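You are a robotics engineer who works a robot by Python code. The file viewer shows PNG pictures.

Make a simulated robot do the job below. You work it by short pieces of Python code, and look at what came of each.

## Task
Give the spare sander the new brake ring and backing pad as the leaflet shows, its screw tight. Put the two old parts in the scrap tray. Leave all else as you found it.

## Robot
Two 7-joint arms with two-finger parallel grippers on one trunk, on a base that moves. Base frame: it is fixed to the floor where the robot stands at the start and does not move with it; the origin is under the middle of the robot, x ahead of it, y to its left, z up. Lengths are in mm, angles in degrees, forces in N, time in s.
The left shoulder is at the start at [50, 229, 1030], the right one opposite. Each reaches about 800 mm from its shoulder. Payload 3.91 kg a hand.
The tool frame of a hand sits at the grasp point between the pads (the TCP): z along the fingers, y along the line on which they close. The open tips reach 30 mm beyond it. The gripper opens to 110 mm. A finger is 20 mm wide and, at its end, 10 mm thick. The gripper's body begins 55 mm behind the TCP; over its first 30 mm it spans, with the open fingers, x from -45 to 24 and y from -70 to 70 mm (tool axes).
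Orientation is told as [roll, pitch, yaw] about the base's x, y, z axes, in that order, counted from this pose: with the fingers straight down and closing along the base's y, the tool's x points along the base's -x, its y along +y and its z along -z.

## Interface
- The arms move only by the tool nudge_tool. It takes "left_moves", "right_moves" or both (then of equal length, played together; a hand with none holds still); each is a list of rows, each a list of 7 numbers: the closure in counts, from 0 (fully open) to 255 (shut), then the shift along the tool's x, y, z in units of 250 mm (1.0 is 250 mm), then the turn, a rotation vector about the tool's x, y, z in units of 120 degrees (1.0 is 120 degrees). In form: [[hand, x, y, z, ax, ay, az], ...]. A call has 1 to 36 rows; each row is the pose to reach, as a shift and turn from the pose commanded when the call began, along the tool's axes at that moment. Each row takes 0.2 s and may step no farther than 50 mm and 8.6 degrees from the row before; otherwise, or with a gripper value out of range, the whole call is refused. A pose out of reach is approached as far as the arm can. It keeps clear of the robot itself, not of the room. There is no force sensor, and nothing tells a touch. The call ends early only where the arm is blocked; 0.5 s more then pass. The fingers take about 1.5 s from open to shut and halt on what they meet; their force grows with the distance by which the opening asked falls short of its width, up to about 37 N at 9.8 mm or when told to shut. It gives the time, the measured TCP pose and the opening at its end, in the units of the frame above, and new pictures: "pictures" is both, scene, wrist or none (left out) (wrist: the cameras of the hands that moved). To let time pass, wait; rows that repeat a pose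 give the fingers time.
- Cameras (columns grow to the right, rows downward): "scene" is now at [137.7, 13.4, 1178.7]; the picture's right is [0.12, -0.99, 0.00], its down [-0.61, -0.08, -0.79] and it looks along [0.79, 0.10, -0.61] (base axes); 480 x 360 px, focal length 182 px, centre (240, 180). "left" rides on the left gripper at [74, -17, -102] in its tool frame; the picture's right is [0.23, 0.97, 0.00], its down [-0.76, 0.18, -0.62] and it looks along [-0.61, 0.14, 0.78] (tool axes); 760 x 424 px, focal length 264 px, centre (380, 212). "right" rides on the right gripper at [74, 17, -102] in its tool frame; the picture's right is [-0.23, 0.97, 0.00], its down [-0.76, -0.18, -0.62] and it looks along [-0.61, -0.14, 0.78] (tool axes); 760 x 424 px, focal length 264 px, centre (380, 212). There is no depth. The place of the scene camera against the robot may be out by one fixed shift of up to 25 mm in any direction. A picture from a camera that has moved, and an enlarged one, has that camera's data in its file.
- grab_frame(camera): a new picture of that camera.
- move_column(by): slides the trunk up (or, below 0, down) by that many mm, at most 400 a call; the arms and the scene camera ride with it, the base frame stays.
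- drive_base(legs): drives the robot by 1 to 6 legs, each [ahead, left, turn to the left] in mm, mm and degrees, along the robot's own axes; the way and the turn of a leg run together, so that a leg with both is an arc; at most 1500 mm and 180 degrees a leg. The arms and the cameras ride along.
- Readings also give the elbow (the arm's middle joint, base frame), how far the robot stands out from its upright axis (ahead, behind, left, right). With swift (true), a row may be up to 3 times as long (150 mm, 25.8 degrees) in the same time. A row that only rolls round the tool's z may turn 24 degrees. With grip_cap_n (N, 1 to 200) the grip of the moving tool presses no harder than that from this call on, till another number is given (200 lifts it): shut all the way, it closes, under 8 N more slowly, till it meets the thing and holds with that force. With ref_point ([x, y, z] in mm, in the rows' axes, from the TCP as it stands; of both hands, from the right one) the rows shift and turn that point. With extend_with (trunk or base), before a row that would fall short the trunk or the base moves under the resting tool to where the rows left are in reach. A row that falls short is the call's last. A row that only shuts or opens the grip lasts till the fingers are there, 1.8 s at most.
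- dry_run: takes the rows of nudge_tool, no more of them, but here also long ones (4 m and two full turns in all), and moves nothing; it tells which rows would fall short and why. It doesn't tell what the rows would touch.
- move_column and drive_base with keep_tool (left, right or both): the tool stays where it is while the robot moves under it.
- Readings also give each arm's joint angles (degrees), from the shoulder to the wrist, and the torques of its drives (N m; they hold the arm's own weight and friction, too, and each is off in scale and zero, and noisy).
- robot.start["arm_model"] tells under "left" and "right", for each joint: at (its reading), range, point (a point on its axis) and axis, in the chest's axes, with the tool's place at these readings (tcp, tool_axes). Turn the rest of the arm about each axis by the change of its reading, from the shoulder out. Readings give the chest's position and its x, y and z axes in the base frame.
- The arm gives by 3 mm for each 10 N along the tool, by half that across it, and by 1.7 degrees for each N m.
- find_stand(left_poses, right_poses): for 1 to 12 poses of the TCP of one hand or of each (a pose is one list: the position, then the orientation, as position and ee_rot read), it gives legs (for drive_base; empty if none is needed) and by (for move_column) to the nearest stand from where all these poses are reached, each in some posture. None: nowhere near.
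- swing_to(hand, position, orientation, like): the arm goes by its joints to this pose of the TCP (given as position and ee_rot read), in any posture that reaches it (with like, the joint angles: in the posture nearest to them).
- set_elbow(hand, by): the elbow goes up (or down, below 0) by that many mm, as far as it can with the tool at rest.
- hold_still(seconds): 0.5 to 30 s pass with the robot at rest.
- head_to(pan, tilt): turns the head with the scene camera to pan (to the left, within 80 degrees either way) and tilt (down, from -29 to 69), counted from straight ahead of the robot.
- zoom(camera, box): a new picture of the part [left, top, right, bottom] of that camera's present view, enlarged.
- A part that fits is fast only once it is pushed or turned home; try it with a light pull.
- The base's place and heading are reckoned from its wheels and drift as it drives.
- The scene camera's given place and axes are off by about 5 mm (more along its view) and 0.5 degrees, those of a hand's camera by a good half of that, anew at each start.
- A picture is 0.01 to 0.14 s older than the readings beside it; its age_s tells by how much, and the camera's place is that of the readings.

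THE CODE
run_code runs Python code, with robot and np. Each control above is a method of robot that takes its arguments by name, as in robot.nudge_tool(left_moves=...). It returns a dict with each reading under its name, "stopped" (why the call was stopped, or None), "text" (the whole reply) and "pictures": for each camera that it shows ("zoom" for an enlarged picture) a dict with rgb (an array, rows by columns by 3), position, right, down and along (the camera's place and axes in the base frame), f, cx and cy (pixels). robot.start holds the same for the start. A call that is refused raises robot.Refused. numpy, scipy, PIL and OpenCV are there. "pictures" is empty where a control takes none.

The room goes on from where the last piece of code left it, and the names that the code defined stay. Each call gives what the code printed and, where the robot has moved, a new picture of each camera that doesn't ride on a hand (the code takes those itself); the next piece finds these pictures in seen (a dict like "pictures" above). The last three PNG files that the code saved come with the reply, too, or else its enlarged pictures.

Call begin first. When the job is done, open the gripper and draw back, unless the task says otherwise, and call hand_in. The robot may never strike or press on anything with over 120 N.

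Request:
begin()

```text
The code runs in /workdir/runs/start0.
t: 0.0
left_position: [292.7, 496.7, 970.5]
left_ee_rot: [0.0, 0.0, 0.1]
left_gripper_width: 109.9
left_joint angles: [42.1, 110.5, -30.2, 109.9, 109.0, -97.4, 8.9]
left_joint torques: [4.03, 10.39, 4.8, -1.44, 0.06, -0.08, 0.04]
left_elbow: [-4.9, 524.4, 1114.1]
right_position: [384.8, -159.8, 992.0]
right_ee_rot: [0.1, 0.0, 0.1]
right_gripper_width: 110.0
right_joint angles: [92.6, 40.2, -63.5, 112.0, -76.6, 115.2, -104.7]
right_joint torques: [11.86, -0.64, 4.51, -1.13, -0.09, -0.1, -0.01]
right_elbow: [300.6, -414.3, 1048.9]
trunk travel left (down, up): [-250.0, 253.0]
robot x, y, heading: [0.5, 1.1, 0.2]
stands out: [430.0, 295.0, 584.0, 484.0]
chest position: [-0.0, -0.1, 1030.4]
chest axes: [[1.0, 0.0, 0.0], [0.0, 1.0, 0.0], [0.0, 0.0, 1.0]]
head pan, tilt: [7.1, 37.6]
at 0 s; pictures: scene
```

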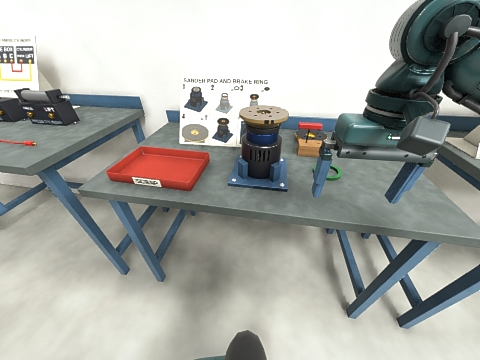

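```python
from PIL import Image
import json
print(robot.start.keys())
print(robot.start['arm_model'])
def save(p,name):
    Image.fromarray(np.asarray(p['rgb']).astype(np.uint8)).save(name)
r=robot.zoom(camera='scene',box=[170,65,290,155]); save(r['pictures']['zoom'],'a.png')
print(r['text'])
r=robot.zoom(camera='scene',box=[220,95,360,200]); save(r['pictures']['zoom'],'b.png')
r=robot.grab_frame(camera='right'); save(r['pictures']['right'],'c.png')
print({k:v for k,v in r['pictures']['right'].items() if k!='rgb'})
```

```text
dict_keys(['stopped', 'text', 't', 'left_position', 'left_ee_rot', 'left_gripper_width', 'left_joint angles', 'left_joint torques', 'left_elbow', 'right_position', 'right_ee_rot', 'right_gripper_width', 'right_joint angles', 'right_joint torques', 'right_elbow', 'trunk travel left (down, up)', 'robot x, y, heading', 'stands out', 'chest position', 'chest axes', 'head pan, tilt', 'pictures', 'arm_model'])
{'left': {'at': [42.13, 110.47, -30.19, 109.9, 108.97, -97.37, 8.92], 'range': [[-66.0, 170.0], [-23.0, 147.0], [-147.0, 147.0], [2.0, 144.0], [-164.0, 164.0], [-115.0, 115.0], [-172.0, 172.0]], 'point': [[50.0, 164.6, 0.0], [50.0, 229.0, 0.0], [28.2, 316.1, 24.1], [-3.6, 522.9, 85.0], [92.6, 527.0, 103.8], [292.4, 495.7, 130.0], [292.5, 495.7, 75.0]], 'axis': [[0.0, -1.0, 0.0], [0.7416, 0.0, 0.6708], [0.2346, -0.9369, -0.2593], [0.1703, 0.3023, -0.9379], [-0.9798, 0.1535, -0.1284], [-0.1548, -0.9879, 0.0001], [-0.0002, 0.0001, 1.0]], 'slides': [False, False, False, False, False, False, False], 'tcp': [292.5, 495.7, -60.0], 'tool_axes': [[-1.0, -0.0003, -0.0002], [-0.0003, 1.0, -0.0001], [0.0002, -0.0001, -1.0]]}, 'right': {'at': [92.62, 40.17, -63.45, 112.03, -76.59, 115.16, -104.66], 'range': [[-66.0, 170.0], [-23.0, 147.0], [-147.0, 147.0], [2.0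, 144.0], [-164.0, 164.0], [-115.0, 115.0], [-172.0, 172.0]], 'point': [[50.0, -164.6, 0.0], [50.0, -229.0, 0.0], [121.0, -289.0, 3.2], [297.7, -415.3, 20.3], [338.1, -338.1, 65.3], [384.8, -159.5, 152.0], [384.8, -159.5, 97.0]], 'axis': [[0.0, -1.0, 0.0], [0.0457, 0.0, -0.999], [0.7633, -0.6451, 0.0349], [-0.3289, -0.3415, 0.8805], [0.2292, 0.8756, 0.4252], [-0.9674, 0.2531, 0.0001], [-0.0001, 0.0, -1.0]], 'slides': [False, False, False, False, False, False, False], 'tcp': [384.8, -159.5, -38.0], 'tool_axes': [[-1.0, 0.0001, 0.0001], [0.0001, 1.0, 0.0], [-0.0001, 0.0, -1.0]]}}
4.00 times; it has an f, cx and cy of its own
{'position': array([ 311. , -142.6, 1094.2]), 'right': array([ 0.2274,  0.9738, -0.001 ]), 'down': array([ 0.7617, -0.1772,  0.6233]), 'along': array([ 0.6068, -0.1425, -0.7819]), 'f': 264.3, 'cx': 380.0, 'cy': 212.0, 'age_s': 0.034}
at 0 s; pictures: a.png, b.png, c.png
```

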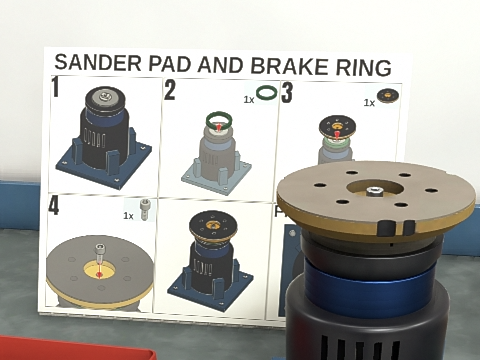

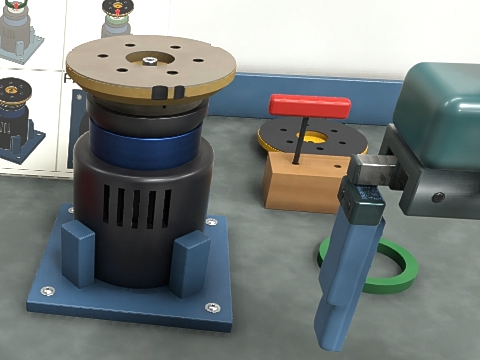

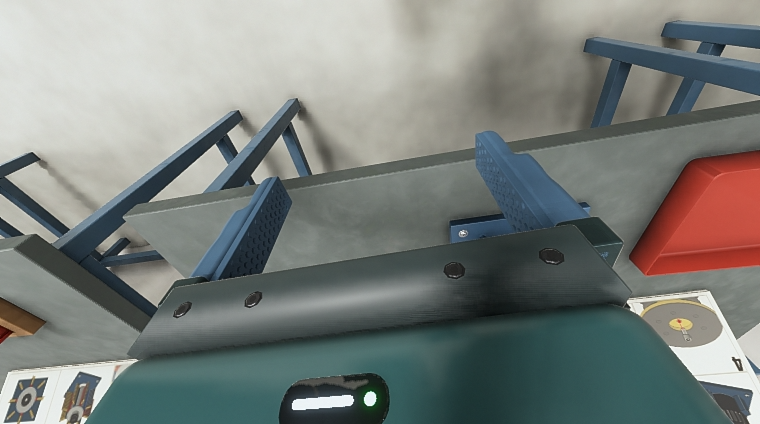

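```python
def Z(cam,box,name=None,scale=2):
    r=robot.zoom(camera=cam,box=box); p=r['pictures']['zoom']
    im=Image.fromarray(np.asarray(p['rgb']).astype(np.uint8))
    if scale!=1: im=im.resize((im.width*scale,im.height*scale),Image.LANCZOS)
    if name: im.save(name)
    return p
p=Z('scene',[178,80,258,140],'a.png')
p=Z('scene',[225,95,305,155],'b.png')
p=Z('scene',[280,110,360,185],'c.png')
print({k:v for k,v in p.items() if k!='rgb'})
print({k:v for k,v in robot.start['pictures']['scene'].items() if k!='rgb'})
```

```text
{'position': array([ 137.7,   13.4, 1178.7]), 'right': array([ 0.1231, -0.9924,  0.    ]), 'down': array([-0.6057, -0.0751, -0.7922]), 'along': array([ 0.7861,  0.0975, -0.6103]), 'f': 873.5, 'cx': -144.0, 'cy': 336.0, 'age_s': 0.042}
{'position': array([ 137.7,   13.4, 1178.7]), 'right': array([ 0.1231, -0.9924,  0.    ]), 'down': array([-0.6057, -0.0751, -0.7922]), 'along': array([ 0.7861,  0.0975, -0.6103]), 'f': 182.0, 'cx': 240.0, 'cy': 180.0, 'age_s': 0.042}
at 0 s; pictures: a.png, b.png, c.png
```

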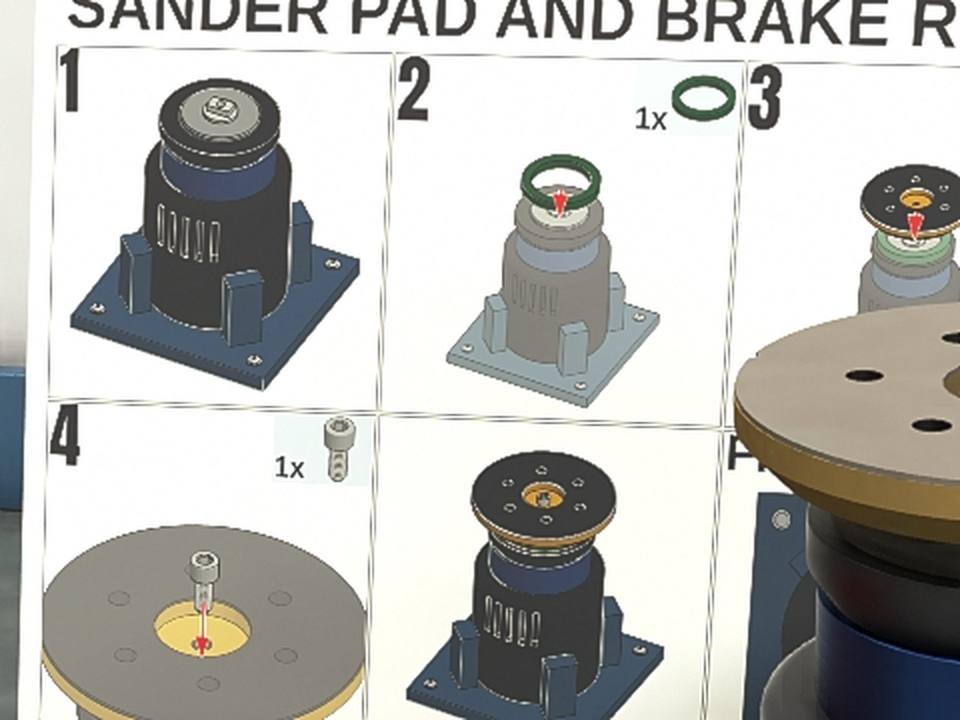

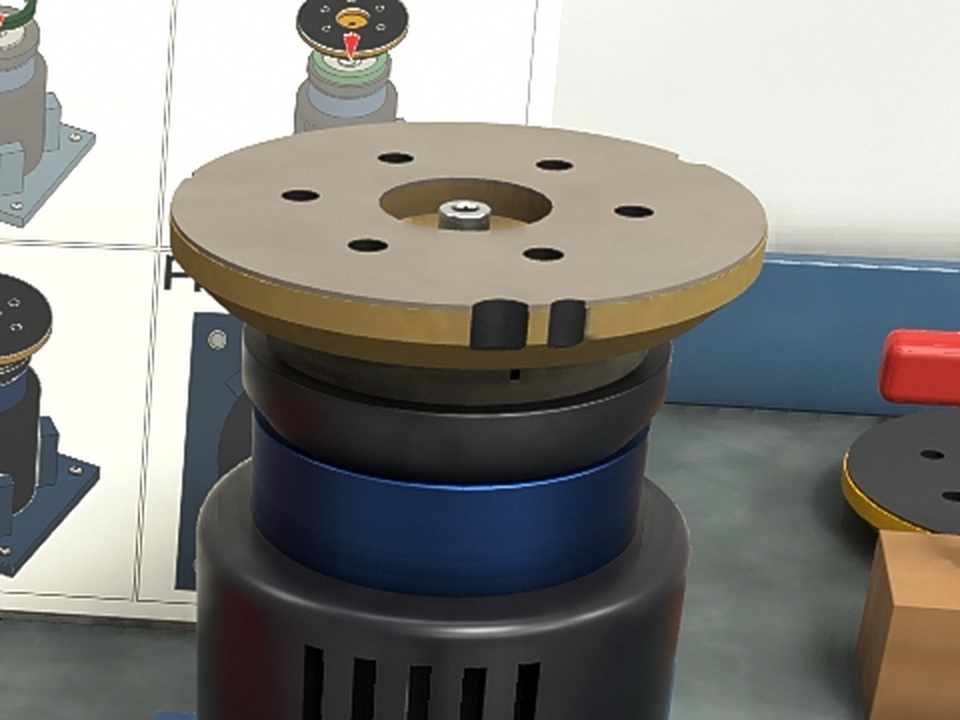

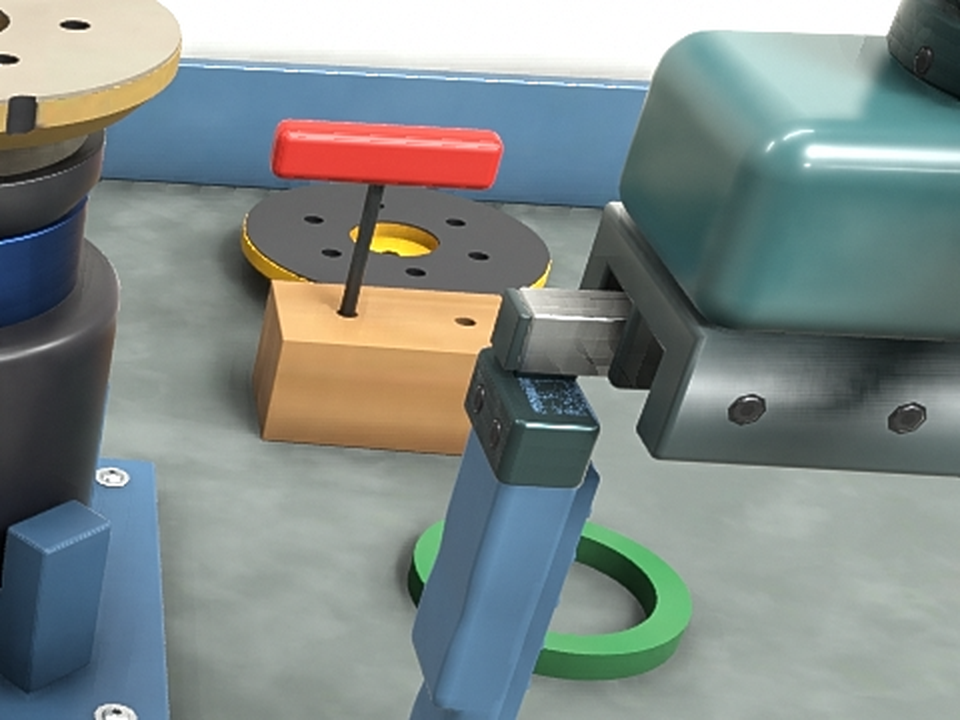

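```python
ims=[]
for pan,tilt in [(60,25),(-55,25),(0,10),(0,45)]:
    r=robot.head_to(pan=pan,tilt=tilt); ims.append(np.asarray(r['pictures']['scene']['rgb']))
    print({k:v for k,v in r['pictures']['scene'].items() if k!='rgb'})
im=np.vstack([np.hstack(ims[:2]),np.hstack(ims[2:])]).astype(np.uint8)
Image.fromarray(im).resize((1440,1080),Image.LANCZOS).save('a.png')
print(r['text'])
```

```text
{'position': array([  88.4,  102.1, 1203.9]), 'right': array([ 0.8655, -0.5009,  0.    ]), 'down': array([-0.2115, -0.3655, -0.9065]), 'along': array([ 0.454 ,  0.7846, -0.4223]), 'f': 182.0, 'cx': 240.0, 'cy': 180.0, 'age_s': 0.021}
{'position': array([  97. ,  -96.7, 1203.9]), 'right': array([-0.819 , -0.5738,  0.    ]), 'down': array([-0.2423,  0.3459, -0.9064]), 'along': array([ 0.5201, -0.7424, -0.4224]), 'f': 182.0, 'cx': 240.0, 'cy': 180.0, 'age_s': 0.05}
{'position': array([ 1.5040e+02, -2.0000e-01,  1.2351e+03]), 'right': array([-0.001, -1.   ,  0.   ]), 'down': array([-1.752e-01,  2.000e-04, -9.845e-01]), 'along': array([ 0.9845, -0.001 , -0.1752]), 'f': 182.0, 'cx': 240.0, 'cy': 180.0, 'age_s': 0.048}
{'position': array([ 1.308e+02, -1.000e-01,  1.165e+03]), 'right': array([-9.e-04, -1.e+00,  0.e+00]), 'down': array([-7.076e-01,  6.000e-04, -7.066e-01]), 'along': array([ 7.066e-01, -6.000e-04, -7.076e-01]), 'f': 182.0, 'cx': 240.0, 'cy': 180.0, 'age_s': 0.018}
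t: 7.0
left_position: [292.7, 496.7, 970.5]
left_ee_rot: [0.0, 0.0, 0.1]
left_gripper_width: 109.9
left_joint angles: [42.1, 110.5, -30.2, 109.9, 109.0, -97.4, 8.9]
left_joint torques: [3.89, 10.25, 5.31, -1.84, 0.07, -0.07, 0.06]
left_elbow: [-4.9, 524.4, 1114.1]
right_position: [384.8, -159.7, 992.0]
right_ee_rot: [0.1, 0.0, 0.1]
right_gripper_width: 110.0
right_joint angles: [92.6, 40.2, -63.5, 112.0, -76.6, 115.2, -104.7]
right_joint torques: [11.81, -0.78, 4.68, -1.13, -0.12, -0.1, -0.05]
right_elbow: [300.6, -414.3, 1048.9]
trunk travel left (down, up): [-250.0, 253.0]
robot x, y, heading: [0.5, 1.1, 0.2]
stands out: [430.0, 295.0, 584.0, 484.0]
chest position: [-0.0, -0.1, 1030.4]
chest axes: [[1.0, 0.0, 0.0], [0.0, 1.0, 0.0], [0.0, 0.0, 1.0]]
head pan, tilt: [-0.1, 45.0]
at 7 s; pictures: scene, a.png
```

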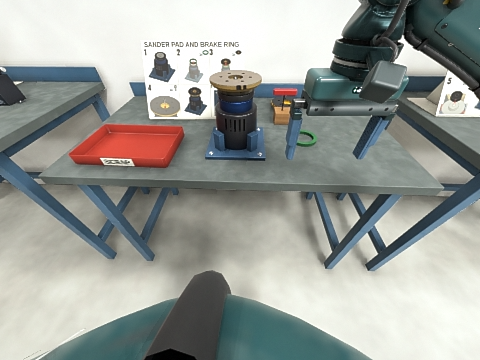

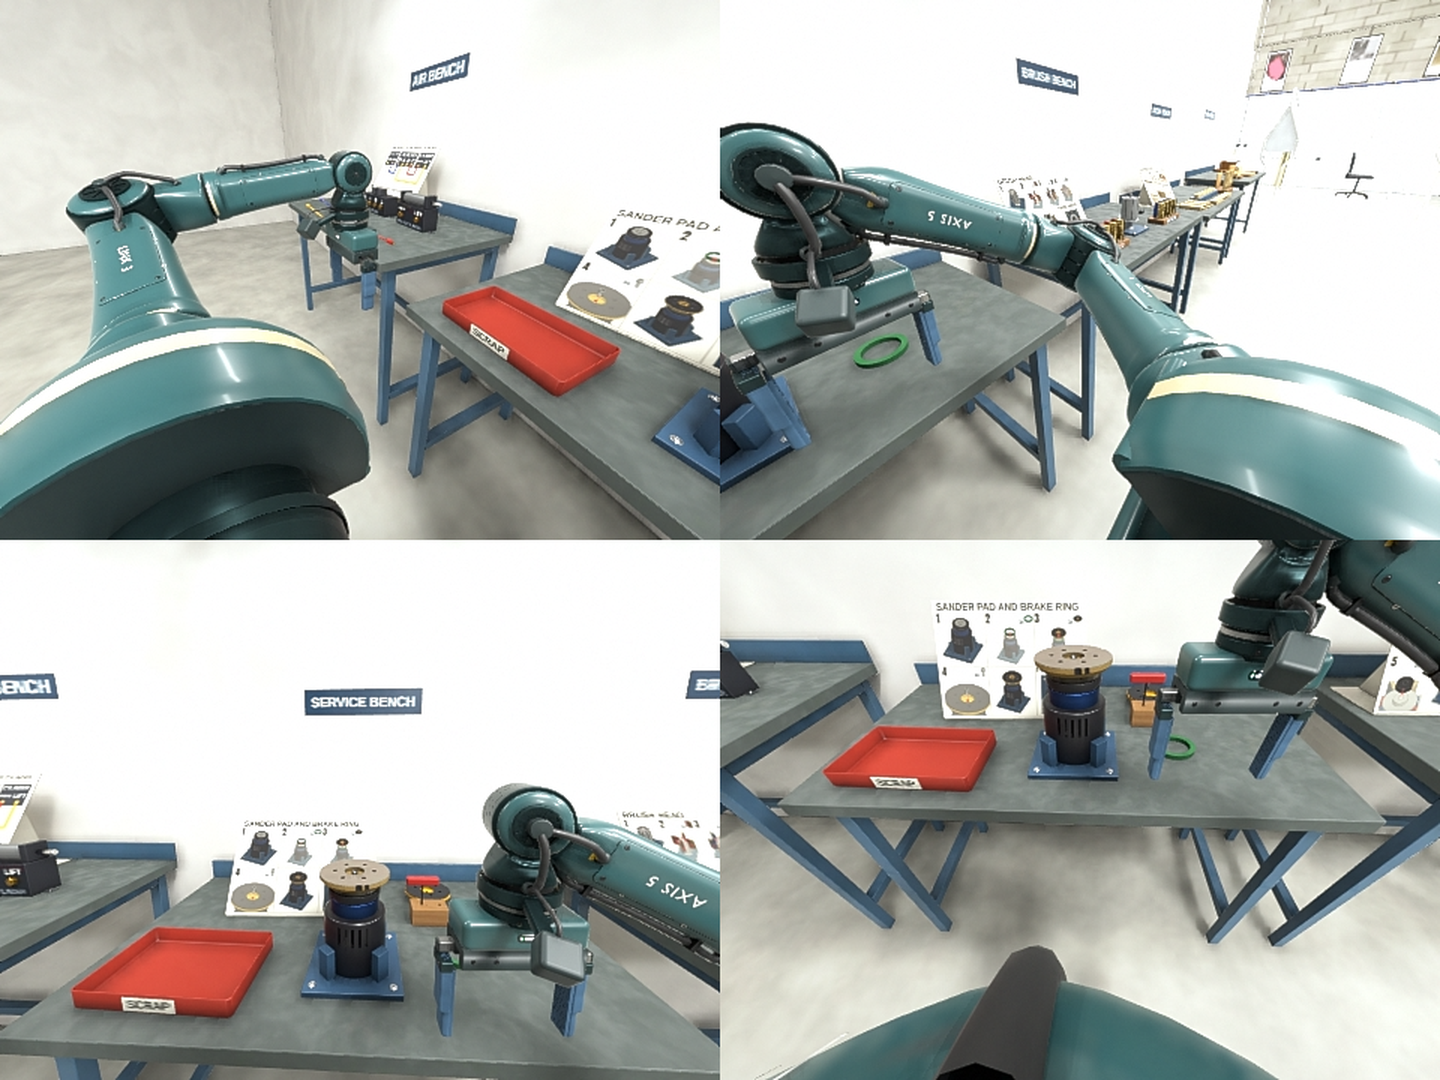

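```python
from scipy.spatial.transform import Rotation as Rot, Slerp
import cv2
np.set_printoptions(precision=2,suppress=True)
R0=np.diag([-1.,1,-1])
def RM(rpy): return Rot.from_euler('xyz',rpy,degrees=True).as_matrix()@R0
def RPY(R): return Rot.from_matrix(R@R0.T).as_euler('xyz',degrees=True)
def ray(p,u,v):
    d=np.array(p['along'])+np.array(p['right'])*(u-p['cx'])/p['f']+np.array(p['down'])*(v-p['cy'])/p['f']
    return np.array(p['position'],float),d/np.linalg.norm(d)
def onz(p,u,v,z):
    o,d=ray(p,u,v); return o+d*(z-o[2])/d[2]
def proj(p,X):
    X=np.asarray(X,float)-np.array(p['position'])
    w=X@np.array(p['along'])
    return np.stack([p['cx']+p['f']*(X@np.array(p['right']))/w,p['cy']+p['f']*(X@np.array(p['down']))/w],-1)
def tri(obs):
    A=np.zeros((3,3));b=np.zeros(3)
    for p,u,v in obs:
        o,d=ray(p,u,v);M=np.eye(3)-np.outer(d,d);A+=M;b+=M@o
    X=np.linalg.solve(A,b)
    return X,[np.round(proj(p,X)-[u,v],1) for p,u,v in obs]
def up(p,s):
    q=dict(p); im=Image.fromarray(np.asarray(p['rgb']).astype(np.uint8))
    q['rgb']=np.asarray(im.resize((im.width*s,im.height*s),Image.LANCZOS)); q['f']=p['f']*s; q['cx']=p['cx']*s; q['cy']=p['cy']*s
    return q
def Z(cam,box,name=None,scale=2):
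    p=robot.zoom(camera=cam,box=[int(b) for b in box])['pictures']['zoom']
    p=up(p,scale) if scale!=1 else p
    if name: save(p,name)
    return p
r=robot.head_to(pan=0,tilt=35)
A1=Z('scene',[140,70,340,220],'a.png')
r=robot.move_column(by=200)
print(r['text'])
r=robot.head_to(pan=0,tilt=50)
A2=Z('scene',[140,70,340,220],'b.png')
```

```text
t: 11.3
left_position: [292.9, 496.6, 1169.8]
left_ee_rot: [0.0, 0.0, 0.1]
left_gripper_width: 109.9
left_joint angles: [42.4, 110.4, -30.4, 110.0, 108.9, -97.5, 9.0]
left_joint torques: [3.16, 9.62, 5.16, -1.86, 0.12, -0.14, 0.04]
left_elbow: [-3.5, 521.6, 1313.7]
right_position: [385.0, -159.4, 1192.0]
right_ee_rot: [0.1, 0.0, 0.1]
right_gripper_width: 110.0
right_joint angles: [92.4, 40.2, -63.3, 112.0, -76.7, 115.3, -104.7]
right_joint torques: [12.24, -1.19, 4.81, -1.39, -0.04, 0.02, 0.0]
right_elbow: [297.2, -419.3, 1250.8]
trunk travel left (down, up): [-450.0, 53.0]
robot x, y, heading: [0.5, 1.1, 0.2]
stands out: [430.0, 295.0, 584.0, 484.0]
chest position: [0.6, -1.3, 1229.7]
chest axes: [[1.0, 0.0, -0.0001], [0.0, 1.0, 0.0], [0.0001, 0.0, 1.0]]
head pan, tilt: [-0.1, 35.0]
at 12 s; pictures: scene, a.png, b.png
```

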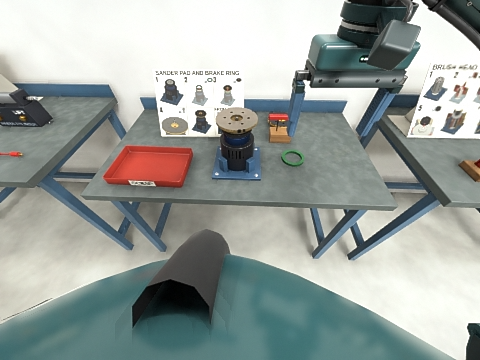

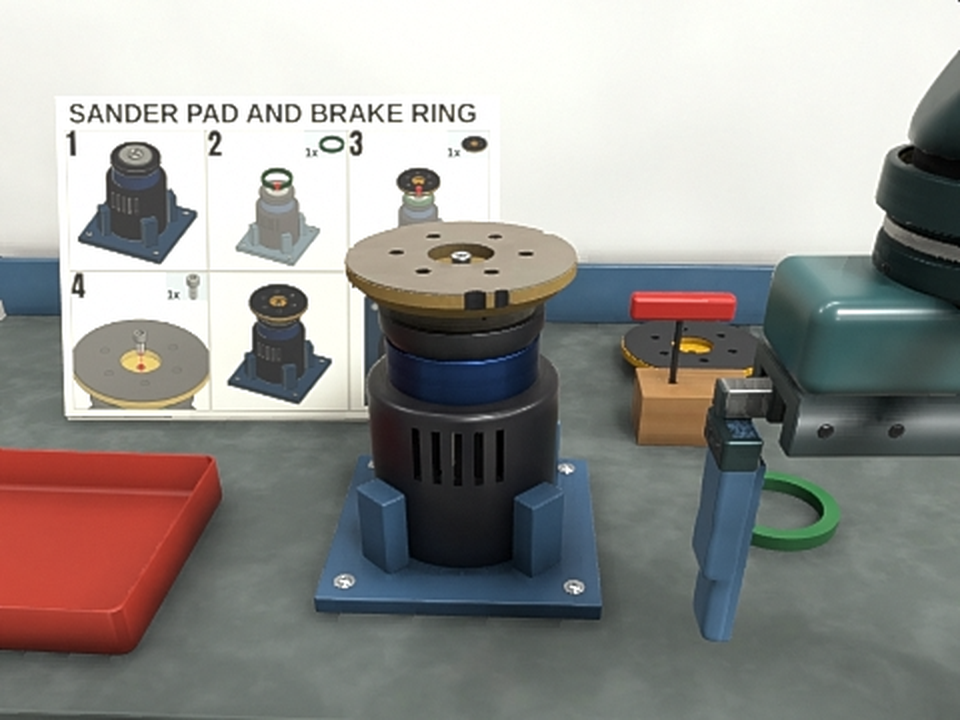

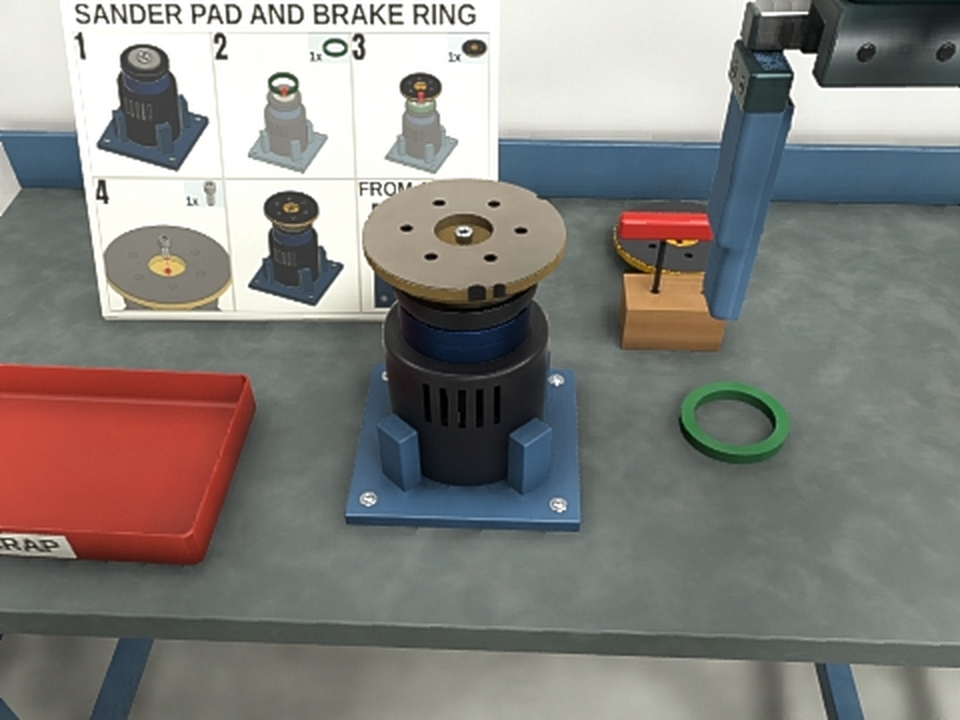

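```python
pts={'screw':((460,255),(464,232)),'boltL':((344,581),(368,498)),'boltR':((574,586),(558,504)),'boltRB':((566,468),(556,380)),
'blockFL':((639,443),(623,348)),'keyhole':((673,382),(655,291)),'handleTL':((632,294),(621,214)),'standFL':((316,611),(347,523)),'standFR':((601,617),(579,530)),'trayBR':((214,457),(247,376)),'leafBL':((65,417),(104,318)),'ringR':((839,511),(790,421))}
for k,(a,b) in pts.items(): print(k,tri([(A1,*a),(A2,*b)]))
print({k:v for k,v in A2.items() if k!='rgb'})
```

```text
screw (array([ 703.21,   11.72, 1004.19]), [array([ 0.9, -0. ]), array([-0.8,  0. ])])
boltL (array([627.87,  96.1 , 795.89]), [array([ 0.2, -0. ]), array([-0.1,  0. ])])
boltR (array([618.22, -66.7 , 798.91]), [array([0.4, 0. ]), array([-0.4, -0. ])])
boltRB (array([781.35, -74.45, 796.79]), [array([0.3, 0. ]), array([-0.3, -0. ])])
blockFL (array([ 845.56, -147.89,  784.83]), [array([0.4, 0.1]), array([-0.4, -0.1])])
keyhole (array([ 879.45, -179.  ,  830.26]), [array([-0.3, -0. ]), array([0.3, 0. ])])
handleTL (array([ 887.56, -134.73,  910.95]), [array([0.3, 0. ]), array([-0.3, -0. ])])
standFL (array([610.64, 114.43, 782.78]), [array([ 0.7, -0.1]), array([-0.6,  0.1])])
standFR (array([600.16, -84.49, 785.96]), [array([0.3, 0.1]), array([-0.3, -0. ])])
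trayBR (array([759.3 , 217.29, 820.7 ]), [array([-0.3,  0.1]), array([ 0.3, -0.1])])
leafBL (array([893.81, 400.03, 786.71]), [array([ 0.3, -0.1]), array([-0.3,  0.1])])
ringR (array([ 742.82, -298.96,  778.3 ]), [array([-0.1, -0. ]), array([0., 0.])])
{'position': array([ 124.6,   -0.1, 1356.4]), 'right': array([-0., -1.,  0.]), 'down': array([-0.77,  0.  , -0.64]), 'along': array([ 0.64, -0.  , -0.77]), 'f': 873.4, 'cx': 480.0, 'cy': 528.0, 'age_s': 0.019}
at 12 s; pictures: none, as the robot has not moved
```

```python
print('edge',onz(A2,480,627,785),onz(A2,10,613,785),onz(A2,950,643,785))
print('pad',onz(A1,693,345,812),onz(A1,622,343,812))
print('ring',onz(A2,735,417,795),onz(A2,680,417,795),onz(A2,790,420,795))
S=seen['scene']
for uv in [(125,146),(192,148),(182,182),(104,178)]: print('tray',onz(S,*uv,820))
for uv in [(83,195),(395,206)]: print('corner',onz(S,*uv,785))
print(robot.find_stand(right_poses=[[880,-179,900,0,0,0],[703,12,1110,0,0,0],[1020,-220,810,0,0,0],[743,-250,800,0,0,0]],left_poses=[[680,350,850,0,0,0],[703,60,1000,0,0,0]])['text'])
```

```text
edge [502.55  -0.45 785.  ] [516.04 370.4  785.  ] [ 487.57 -361.7   785.  ]
pad [1006.88 -225.85  812.  ] [1012.21 -151.55  812.  ]
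ring [ 730.48 -239.95  795.  ] [ 730.52 -188.34  795.  ] [ 726.33 -290.62  795.  ]
tray [776.49 523.43 820.  ]
tray [762.27 215.72 820.  ]
tray [564.15 220.44 820.  ]
tray [584.48 527.19 820.  ]
corner [528.78 600.98 785.  ]
corner [ 478.64 -567.39  785.  ]
legs: [[300.0, -75.0, 0.0], [0.0, 0.0, 30.0]]
by: -200.0
at 12 s; pictures: scene
```

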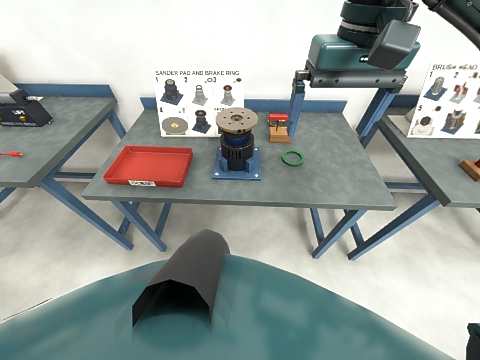

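```python
from scipy.optimize import least_squares
AM=robot.start['arm_model']
def fk(hand,q,full=False):
    m=AM[hand]; R=np.eye(3); t=np.zeros(3); pts=[]
    for i in range(7):
        a=np.array(m['axis'][i]);a=a/np.linalg.norm(a);p=np.array(m['point'][i])
        pts.append(R@p+t)
        Ri=Rot.from_rotvec(a*np.radians(q[i]-m['at'][i])).as_matrix()
        t=R@(p-Ri@p)+t; R=R@Ri
    P=R@np.array(m['tcp'])+t; RR=R@np.array(m['tool_axes']).T
    return (P,RR,np.array(pts)) if full else (P,RR)
def ik(hand,P,R,q0,chest,yaw=0,wq=0.02):
    Rc=Rot.from_euler('z',yaw,degrees=True).as_matrix()
    Pc=Rc.T@(np.array(P,float)-chest); Rt=Rc.T@R
    rg=np.array(AM[hand]['range']); q0=np.clip(np.array(q0,float),rg[:,0]+2.1,rg[:,1]-2.1)
    def f(q):
        p,r=fk(hand,q)
        return np.r_[p-Pc,5*np.degrees(Rot.from_matrix(r@Rt.T).as_rotvec()),wq*(q-q0)]
    s=least_squares(f,q0,bounds=(rg[:,0]+2,rg[:,1]-2))
    return s.x,np.linalg.norm(s.fun[:6])
ST={}
def upd(r):
    for k,v in r.items():
        if k not in('pictures','text'): ST[k]=v
    if r.get('stopped'): print('STOPPED:',r['stopped'])
    return r
def pose(h): return np.array(ST[h+'_position'],float),RM(ST[h+'_ee_rot'])
GR={'left':0,'right':0}
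def cnt(w): return float(np.clip(255*(1-w/110.),0,255))
def rows_to(h,targets,step=30,astep=7,grip=None,start=None):
    P0,Rs=start if start is not None else pose(h)
    g=GR[h] if grip is None else grip
    rows=[];Pa,Ra=P0,Rs
    for P,R in targets:
        P=np.array(P,float); R=Ra if R is None else R
        rv=Rot.from_matrix(Ra.T@R).as_rotvec()
        n=max(1,int(np.ceil(max(np.linalg.norm(P-Pa)/step,np.degrees(np.linalg.norm(rv))/astep))))
        for i in range(1,n+1):
            Pi=Pa+(P-Pa)*i/n; Ri=Ra@Rot.from_rotvec(rv*i/n).as_matrix()
            rows.append([g,*(Rs.T@(Pi-P0)/250),*(np.degrees(Rot.from_matrix(Rs.T@Ri).as_rotvec())/120)])
        Pa,Ra=P,R
    return [[float(x) for x in r] for r in rows]
def show(h):
    print(h,'pos',ST[h+'_position'],'rot',ST[h+'_ee_rot'],'w',ST[h+'_gripper_width'],'q',ST[h+'_joint angles'],'chest',ST['chest position'])
def go(h,P,rpy=None,R=None,step=30,astep=7,grip=None,quiet=False,**kw):
    if rpy is not None: R=RM(rpy)
    if R is None: R=pose(h)[1]
    if grip is not None: GR[h]=grip
    while True:
        rows=rows_to(h,[(P,R)],step,astep)
        r=upd(robot.nudge_tool(**{h+'_moves':rows[:36]},**kw))
        if len(rows)<=36 or r.get('stopped'): break
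    if not quiet: show(h)
    return r
def G(cam,name=None):
    p=robot.grab_frame(camera=cam)['pictures'][cam]
    if name: save(p,name)
    return p
r=upd(robot.move_column(by=-150))
print(fk('left',ST['left_joint angles'])[0]+ST['chest position'],ST['left_position'])
print(robot.dry_run(left_moves=rows_to('left',[([300,480,1020],RM([0,0,-120]))]))['text'])
```

```text
[ 291.51  495.82 1019.58] [292.1, 496.2, 1020.1]
every row is in reach
at 15 s; pictures: scene
```

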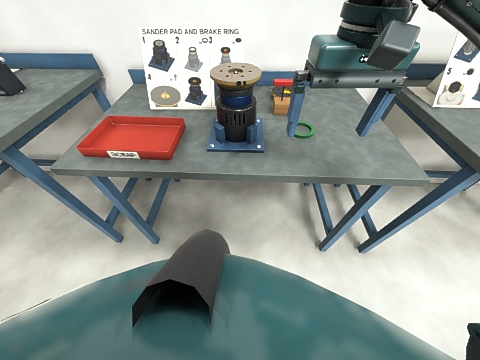

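```python
go('left',[300,480,1020],[0,0,-100])
go('left',[300,440,1020],[0,-25,-100])
p=G('left'); Image.fromarray(np.asarray(p['rgb']).astype(np.uint8)[::-1,::-1]).save('a.png'); L0=p
```

```text
left pos [299.9, 478.3, 1017.6] rot [-0.1, -0.2, -100.2] w 109.9 q [49.1, 103.5, -31.6, 111.4, 105.4, -103.6, -85.8] chest [-1.2, 0.4, 1080.0]
left pos [300.5, 442.9, 1022.4] rot [0.2, -25.0, -99.9] w 109.9 q [50.7, 101.7, -36.5, 103.3, 126.5, -102.6, -87.8] chest [-1.3, 0.4, 1080.0]
at 20 s; pictures: scene, a.png
```

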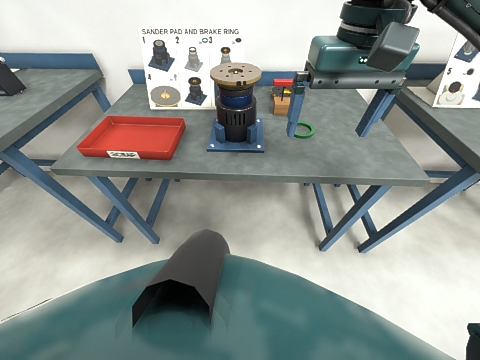

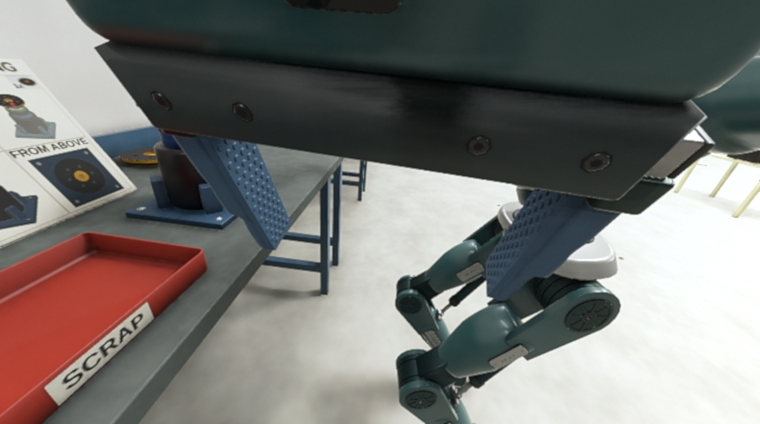

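```python
def Zf(cam,box,name=None,scale=1):
    # returns picture turned by 180 deg so it's upright; camera data adapted
    p=Z(cam,box,None,scale); p=flip(p)
    if name: save(p,name)
    return p
def flip(p):
    q=dict(p); H,W=np.asarray(p['rgb']).shape[:2]
    q['rgb']=np.ascontiguousarray(np.asarray(p['rgb'])[::-1,::-1]); q['right']=-np.array(p['right']); q['down']=-np.array(p['down']); q['cx']=W-p['cx']; q['cy']=H-p['cy']
    return q
p=Zf('left',[610,200,760,300],'a.png')
print(np.asarray(p['rgb']).shape)
go('left',[300,440,1020],[0,-55,-110])
p=flip(G('left')); save(p,'b.png'); L1=p
```

```text
(424, 760, 3)
left pos [299.6, 440.5, 1018.6] rot [0.4, -54.9, -110.2] w 109.9 q [47.9, 93.0, -41.5, 86.8, 146.1, -114.0, -99.5] chest [-1.4, 0.4, 1080.0]
at 21 s; pictures: scene, a.png, b.png
```

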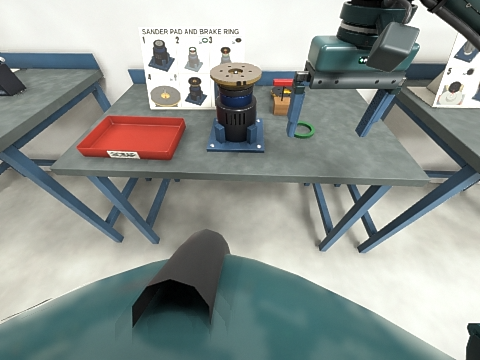

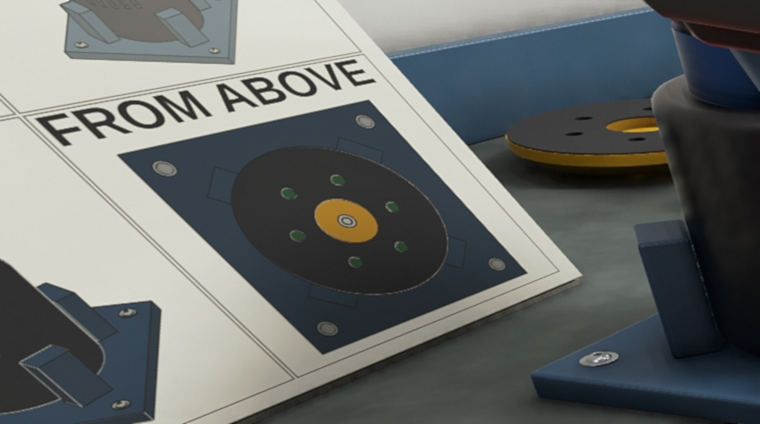

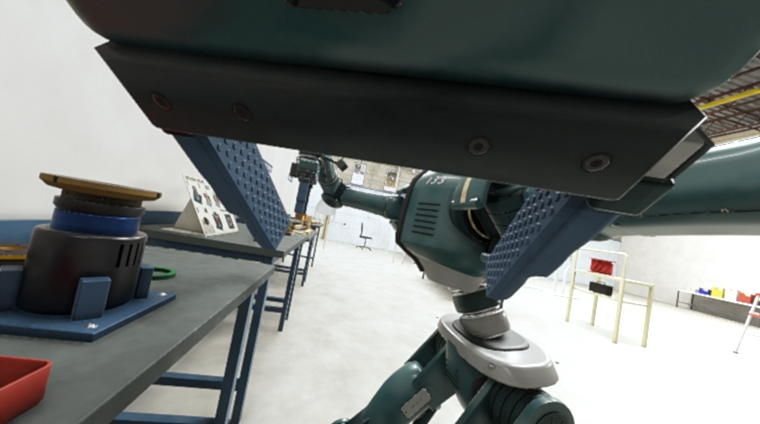

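```python
def ony(p,u,v,y):
    o,d=ray(p,u,v); return o+d*(y-o[1])/d[1]
for uv in [(400,210),(396,240),(422,275),(452,295),(438,325)]: print('torso',ony(L1,*uv,0))
for uv in [(437,335),(400,370),(350,415)]: print('thigh R',ony(L1,*uv,-110))
L0f=flip(L0)
for uv in [(398,360),(440,325),(480,305)]: print('thigh L',ony(L0f,*uv,110))
for uv in [(398,285),(440,258),(490,228)]: print('thigh R',ony(L0f,*uv,-110))
qr=ST['right_joint angles'];ql=robot.start['left_joint angles']
for bx,by in [(200,0),(250,0),(280,-50),(300,-50)]:
  for cz in [1030,1100,1200]:
    ch=np.array([bx,by,cz]); out=[]
    for P in [[880,-179,900],[880,-179,1000],[703,12,1110],[703,12,1160],[1005,-255,790],[1005,-255,850],[743,-250,800]]:
        q,e=ik('right',P,RM([0,0,0]),qr,ch); out.append(round(e))
    print(bx,by,cz,out)
```

```text
torso [ 166.72    0.   1058.91]
torso [163.34   0.   991.99]
torso [ 88.72   0.   924.72]
torso [  7.46   0.   889.78]
torso [ 29.3    0.   818.38]
thigh R [ -30.77 -110.    752.64]
thigh R [  56.68 -110.    652.45]
thigh R [ 167.58 -110.    532.29]
thigh L [212.34 110.   432.59]
thigh L [129.73 110.   575.94]
thigh L [ 53.93 110.   651.2 ]
thigh R [ 214.45 -110.    488.87]
thigh R [ 100.48 -110.    611.63]
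thigh R [ -19.64 -110.    732.06]
200 0 1030 [20, 34, 0, 0, 125, 123, 0]
200 0 1100 [18, 23, 0, 0, 132, 125, 0]
200 0 1200 [26, 18, 0, 0, 152, 138, 0]
250 0 1030 [0, 0, 0, 0, 83, 82, 0]
250 0 1100 [0, 0, 0, 0, 90, 84, 0]
250 0 1200 [0, 0, 0, 0, 111, 97, 0]
280 -50 1030 [0, 0, 0, 0, 56, 54, 0]
280 -50 1100 [0, 0, 0, 0, 64, 57, 0]
280 -50 1200 [0, 0, 0, 0, 85, 71, 0]
300 -50 1030 [0, 0, 0, 0, 39, 38, 0]
300 -50 1100 [0, 0, 0, 0, 47, 40, 0]
300 -50 1200 [0, 0, 0, 0, 69, 54, 0]
at 21 s; pictures: none, as the robot has not moved
```

```python
def sideR(phi,s,tilt=0):
    z=np.array([np.cos(np.radians(phi))*np.cos(np.radians(tilt)),np.sin(np.radians(phi))*np.cos(np.radians(tilt)),-np.sin(np.radians(tilt))])
    y=np.array([0,0,s*1.]); y=y-z*(y@z); y/=np.linalg.norm(y)
    return np.c_[np.cross(y,z),y,z]
for bx,by in [(250,-30),(300,-30),(360,-30)]:
  for cz in [1050,1150,1250]:
    ch=np.array([bx,by,cz]); print(bx,by,cz)
    for nm,P,rpy in [('key',[880,-179,900],[0,0,0]),('screwing',[703,12,1110],[0,0,0]),('screw',[703,12,1030],[0,0,0]),('pad',[1005,-270,820],[0,0,0]),('padx',[955,-225,820],[0,0,90]),('ring',[730,-240,810],[0,0,0])]:
        q,e=ik('right',P,RM(rpy),qr,ch); print('  R',nm,round(e),q.round(0),end=';')
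    print()
    for phi,s in [(-90,1),(-90,-1),(-60,1),(-60,-1)]:
        R=sideR(phi,s);P=np.array([703,12,997])-R[:,2]*90
        q,e=ik('left',P,R,[30,40,-30,90,0,0,0],ch); print('  L',phi,s,round(e),q.round(0),end=';')
    print()
```

```text
250 -30 1050
  R key 0 [  91.   12.  -81.   40.  -97.   97. -152.];  R screwing 0 [ 113.   -1.  -75.   61.  -75.  113. -112.];  R screw 0 [ 101.    2.  -72.   73.  -85.  111. -107.];  R pad 82 [  87.    8.  -93.   16.  -90.   77. -170.];  R padx 212 [ 110.   18. -145.   87. -110.   33. -170.];  R ring 0 [  75.   44.  -78.   97. -101.   92. -129.];
  L -90 1 0 [ 52.  57. -49. 101. -26.  55.  13.];  L -90 -1 0 [ 32.  32. -10. 102. 120. -75.  37.];  L -60 1 0 [ 54.  75. -63. 134. -12.   3.   0.];  L -60 -1 0 [ 14.  53. -14. 134.  91. -29.  67.];
250 -30 1150
  R key 0 [  82.   11.  -83.   39.  -99.   87. -153.];  R screwing 0 [  98.    3.  -73.   75.  -86.  109. -106.];  R screw 0 [  90.    5.  -77.   81.  -92.  103. -104.];  R pad 93 [  79.    7.  -94.   15.  -90.   68. -170.];  R padx 197 [  98.   17. -145.   78. -116.   28. -170.];  R ring 0 [  67.   42.  -84.   91. -108.   81. -130.];
  L -90 1 0 [ 41.  53. -51.  95. -26.  58.  -1.];  L -90 -1 0 [ 22.  28. -10.  95. 117. -79.  22.];  L -60 1 0 [ 19.  65. -43. 127. -17.  10. -15.];  L -60 -1 0 [ -2.  39. -10. 127.  98. -35.  38.];
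250 -30 1250
  R key 0 [  74.    3.  -85.   21. -100.   76. -161.];  R screwing 0 [  88.    5.  -78.   82.  -94.  101. -104.];  R screw 0 [  80.    6.  -83.   82. -100.   94. -105.];  R pad 116 [  71.    6.  -96.   13.  -90.   58. -170.];  R padx 190 [  86.   15. -145.   66. -122.   22. -170.];  R ring 0 [  59.   36.  -88.   78. -112.   69. -134.];
  L -90 1 0 [ 35.  47. -54.  83. -27.  63. -14.];  L -90 -1 0 [ 17.  21.  -8.  83. 112. -85.   7.];  L -60 1 0 [  6.  53. -39. 113. -20.  20. -27.];  L -60 -1 0 [-10.  24.  -6. 113. 103. -46.  13.];
300 -30 1050
  R key 0 [  88.   22.  -78.   64.  -96.   99. -139.];  R screwing 0 [ 113.    2.  -72.   74.  -71.  113. -101.];  R screw 0 [100.   4. -71.  85. -81. 111. -96.];  R pad 40 [  87.    9.  -92.   18.  -90.   82. -170.];  R padx 189 [ 113.   20. -145.   94. -108.   36. -170.];  R ring 0 [  73.   50.  -78.  110. -101.   93. -122.];
  L -90 1 0 [ 44.  64. -45. 113. -24.  50.  13.];  L -90 -1 0 [ 24.  37.  -8. 113. 123. -70.  39.];  L -60 1 9 [ 30.  80. -42. 142. -10.   3.  -4.];  L -60 -1 9 [  2.  54.  -5. 142.  91. -30.  66.];
300 -30 1150
  R key 0 [  79.   22.  -82.   64. -101.   89. -139.];  R screwing 0 [ 98.   5. -72.  87. -83. 109. -95.];  R screw 0 [ 89.   7. -76.  93. -90. 104. -95.];  R pad 52 [  78.    9.  -93.   17.  -90.   72. -170.];  R padx 173 [ 100.   19. -145.   85. -115.   32. -170.];  R ring 0 [  64.   48.  -85.  104. -110.   81. -124.];
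  L -90 1 0 [ 34.  60. -48. 107. -25.  53.  -3.];  L -90 -1 0 [ 13.  33.  -9. 107. 120. -74.  23.];  L -60 1 0 [  0.  68. -30. 135. -17.   8. -20.];  L -60 -1 0 [-14.  41.  -5. 136.  98. -32.  36.];
300 -30 1250
  R key 0 [  71.   19.  -85.   55. -104.   79. -143.];  R screwing 0 [ 87.   7. -78.  93. -92. 102. -95.];  R screw 0 [  79.    8.  -83.   94. -101.   96.  -96.];  R pad 76 [  70.    7.  -95.   14.  -90.   61. -170.];  R padx 165 [  87.   17. -145.   73. -121.   26. -170.];  R ring 0 [  56.   42.  -90.   91. -117.   69. -126.];
  L -90 1 0 [ 27.  53. -52.  94. -26.  58. -16.];  L -90 -1 0 [  8.  27.  -9.  94. 116. -80.   7.];  L -60 1 0 [ -8.  55. -32. 121. -20.  19. -32.];  L -60 -1 0 [ 20.  67. -67. 121.  39.  22.  96.];
360 -30 1050
  R key 0 [  85.   31.  -76.   85.  -95.  101. -127.];  R screwing 0 [112.   4. -68.  87. -67. 113. -88.];  R screw 0 [101.   5. -69.  97. -76. 110. -84.];  R pad 0 [  84.   17.  -82.   33.  -98.   88. -165.];  R padx 163 [ 116.   21. -145.  103. -106.   39. -170.];  R ring 0 [  71.   56.  -78.  123. -101.   92. -114.];
  L -90 1 0 [ 33.  73. -38. 126. -19.  45.   8.];  L -90 -1 0 [ 13.  42.  -2. 126. 126. -65.  40.];  L -60 1 55 [ -9.  78.  -6. 142. -11.  14.  -8.];  L -60 -1 55 [ -5.  29.  11. 142.  98. -57.  54.];
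360 -30 1150
  R key 0 [  77.   31.  -81.   84. -102.   91. -128.];  R screwing 0 [ 98.   6. -71.  99. -78. 108. -83.];  R screw 0 [ 89.   7. -76. 104. -88. 104. -83.];  R pad 4 [  77.   11.  -92.   21.  -91.   76. -170.];  R padx 145 [ 103.   21. -145.   94. -113.   35. -170.];  R ring 0 [  61.   54.  -86.  117. -114.   81. -116.];
  L -90 1 0 [ 23.  68. -44. 119. -22.  47.  -8.];  L -90 -1 0 [  1.  38.  -5. 119. 123. -69.  22.];  L -60 1 11 [-25.  66. -12. 142. -18.  11. -27.];  L -60 -1 11 [-29.  31.   4. 142. 100. -41.  28.];
360 -30 1250
  R key 0 [  68.   28.  -86.   77. -107.   80. -131.];  R screwing 0 [ 86.   8. -77. 105. -90. 103. -83.];  R screw 0 [  77.    9.  -83.  106. -101.   98.  -84.];  R pad 28 [  68.    9.  -94.   17.  -90.   64. -170.];  R padx 135 [  89.   19. -145.   82. -119.   30. -170.];  R ring 0 [  53.   48.  -91.  104. -122.   69. -118.];
  L -90 1 0 [ 17.  60. -49. 106. -24.  53. -21.];  L -90 -1 0 [ -4.  32.  -8. 106. 119. -75.   6.];  L -60 1 0 [-26.  55. -22. 129. -22.  20. -38.];  L -60 -1 0 [  5.  71. -61. 129.  43.  24.  84.];
at 21 s; pictures: none, as the robot has not moved
```

```python
go('left',[300,460,1030],[0,0,-90])
go('left',[300,460,1030],[0,0,0])
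upd(robot.move_column(by=130))
r=upd(robot.drive_base(legs=[[250,-30,0]])); print(r['text'])
```

```text
left pos [299.3, 459.7, 1031.6] rot [-0.3, 0.4, -90.0] w 109.9 q [47.1, 100.7, -25.2, 113.6, 106.0, -107.6, -70.5] chest [-1.3, 0.5, 1079.5]
left pos [301.1, 458.0, 1030.5] rot [-0.2, 0.0, -0.3] w 109.9 q [26.8, 117.7, -18.5, 113.4, 117.0, -89.9, 12.3] chest [-0.7, -0.1, 1079.1]
t: 30.6
left_position: [541.0, 433.1, 1160.3]
left_ee_rot: [-0.3, 0.0, 0.4]
left_gripper_width: 109.9
left_joint angles: [27.2, 117.2, -18.7, 113.5, 116.7, -90.1, 12.4]
left_joint torques: [3.86, 11.98, 4.78, -2.46, 0.0, -0.09, 0.04]
left_elbow: [244.6, 479.2, 1342.4]
right_position: [630.7, -183.6, 1171.4]
right_ee_rot: [0.0, 0.1, 0.5]
right_gripper_width: 110.0
right_joint angles: [92.3, 40.1, -63.2, 112.1, -76.8, 115.3, -104.6]
right_joint torques: [11.97, -0.21, 4.68, -1.08, -0.09, -0.1, -0.04]
right_elbow: [544.2, -441.0, 1229.4]
trunk travel left (down, up): [-431.0, 72.0]
robot x, y, heading: [247.8, -27.9, 0.4]
stands out: [430.0, 295.0, 574.0, 484.0]
chest position: [244.1, -29.1, 1209.7]
chest axes: [[1.0, 0.0092, -0.0004], [-0.0092, 1.0, 0.0001], [0.0004, -0.0001, 1.0]]
head pan, tilt: [-0.1, 50.1]
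at 31 s; pictures: scene
```

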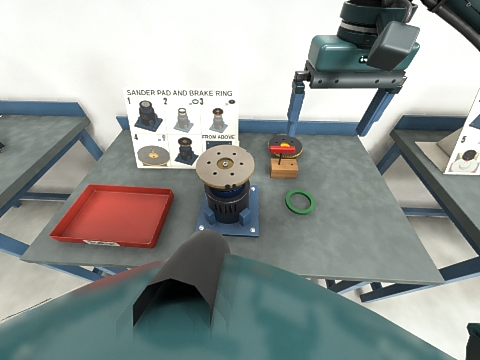

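```python
r=upd(robot.drive_base(legs=[[105,0,0]])); print(r['text'])
B1=Z('scene',[170,150,270,225],'a.png')
B2=Z('scene',[260,135,360,210],'b.png')
```

```text
STOPPED: stopped in leg 1: the robot was blocked (the scanner: something stands in the base's way); the commanded pose is now the measured one
t: 35.0
left_position: [617.0, 434.5, 1159.3]
left_ee_rot: [-0.4, 0.0, 0.4]
left_gripper_width: 109.9
left_joint angles: [27.2, 117.3, -18.7, 113.5, 116.7, -90.1, 12.4]
left_joint torques: [4.17, 11.42, 4.89, -2.22, 0.06, -0.11, 0.02]
left_elbow: [318.4, 477.4, 1343.0]
right_position: [706.5, -182.4, 1172.4]
right_ee_rot: [0.0, 0.0, 0.7]
right_gripper_width: 110.0
right_joint angles: [92.4, 40.1, -63.2, 112.1, -76.8, 115.3, -104.6]
right_joint torques: [11.87, -0.66, 4.54, -1.15, -0.1, -0.09, -0.04]
right_elbow: [622.7, -440.3, 1230.1]
trunk travel left (down, up): [-431.0, 72.0]
robot x, y, heading: [325.0, -24.5, 0.8]
stands out: [430.0, 295.0, 574.0, 484.0]
chest position: [320.7, -26.5, 1211.2]
chest axes: [[0.9999, 0.0116, 0.0], [-0.0116, 0.9999, 0.0], [0.0, 0.0, 1.0]]
head pan, tilt: [-0.1, 50.1]
stopped in leg 1: the robot was blocked (the scanner: something stands in the base's way); the commanded pose is now the measured one
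at 35 s; pictures: scene, a.png, b.png
```

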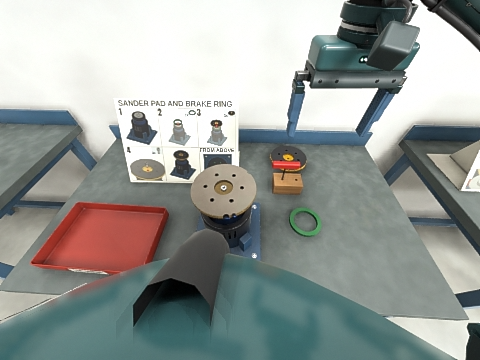

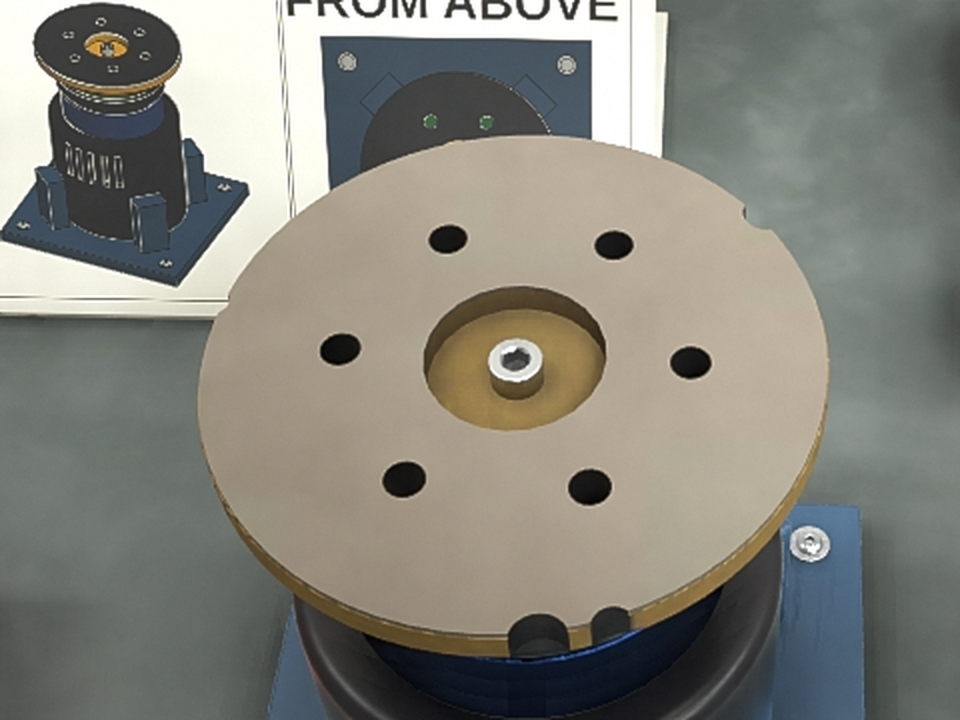

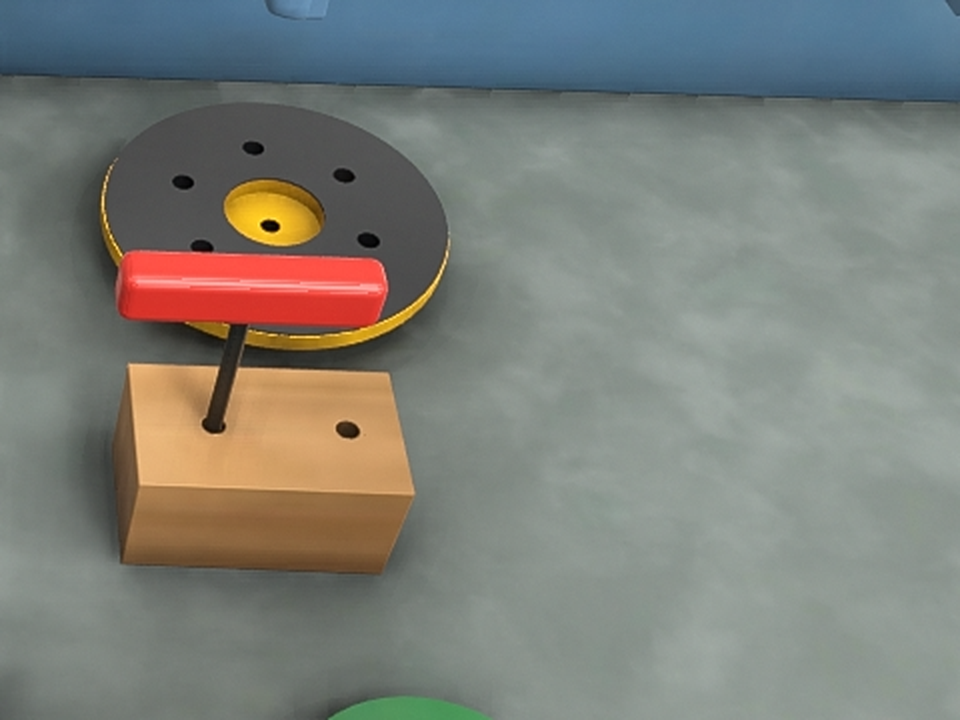

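```python
print(onz(B1,515,358,1004), onz(B2,270,226,800),onz(B2,213,426,830),onz(B2,347,430,830))
print(robot.dry_run(right_moves=rows_to('right',[([700,10,1170],RM([0,0,0])),([700,10,1080],None)]))['text'])
go('right',[700,10,1170],[0,0,0])
go('right',[700,10,1085],[0,0,0])
p=flip(G('right')); save(p,'a.png')
print(proj(p,[703,12,1004]))
```

```text
[ 702.07   14.62 1004.  ] [1016.98 -225.28  800.  ] [ 874.75 -175.03  830.  ] [ 873.31 -225.52  830.  ]
every row is in reach
right pos [700.0, 10.6, 1170.4] rot [-0.3, 0.0, 0.1] w 110.0 q [109.4, 9.4, -84.6, 93.4, -70.2, 97.4, -93.2] chest [320.7, -26.7, 1212.3]
right pos [701.2, 11.4, 1083.7] rot [0.2, 0.0, 0.1] w 110.0 q [101.3, 10.5, -90.7, 99.1, -78.8, 89.4, -90.9] chest [320.6, -26.6, 1212.4]
[378.65 283.58]
at 38 s; pictures: scene, a.png
```

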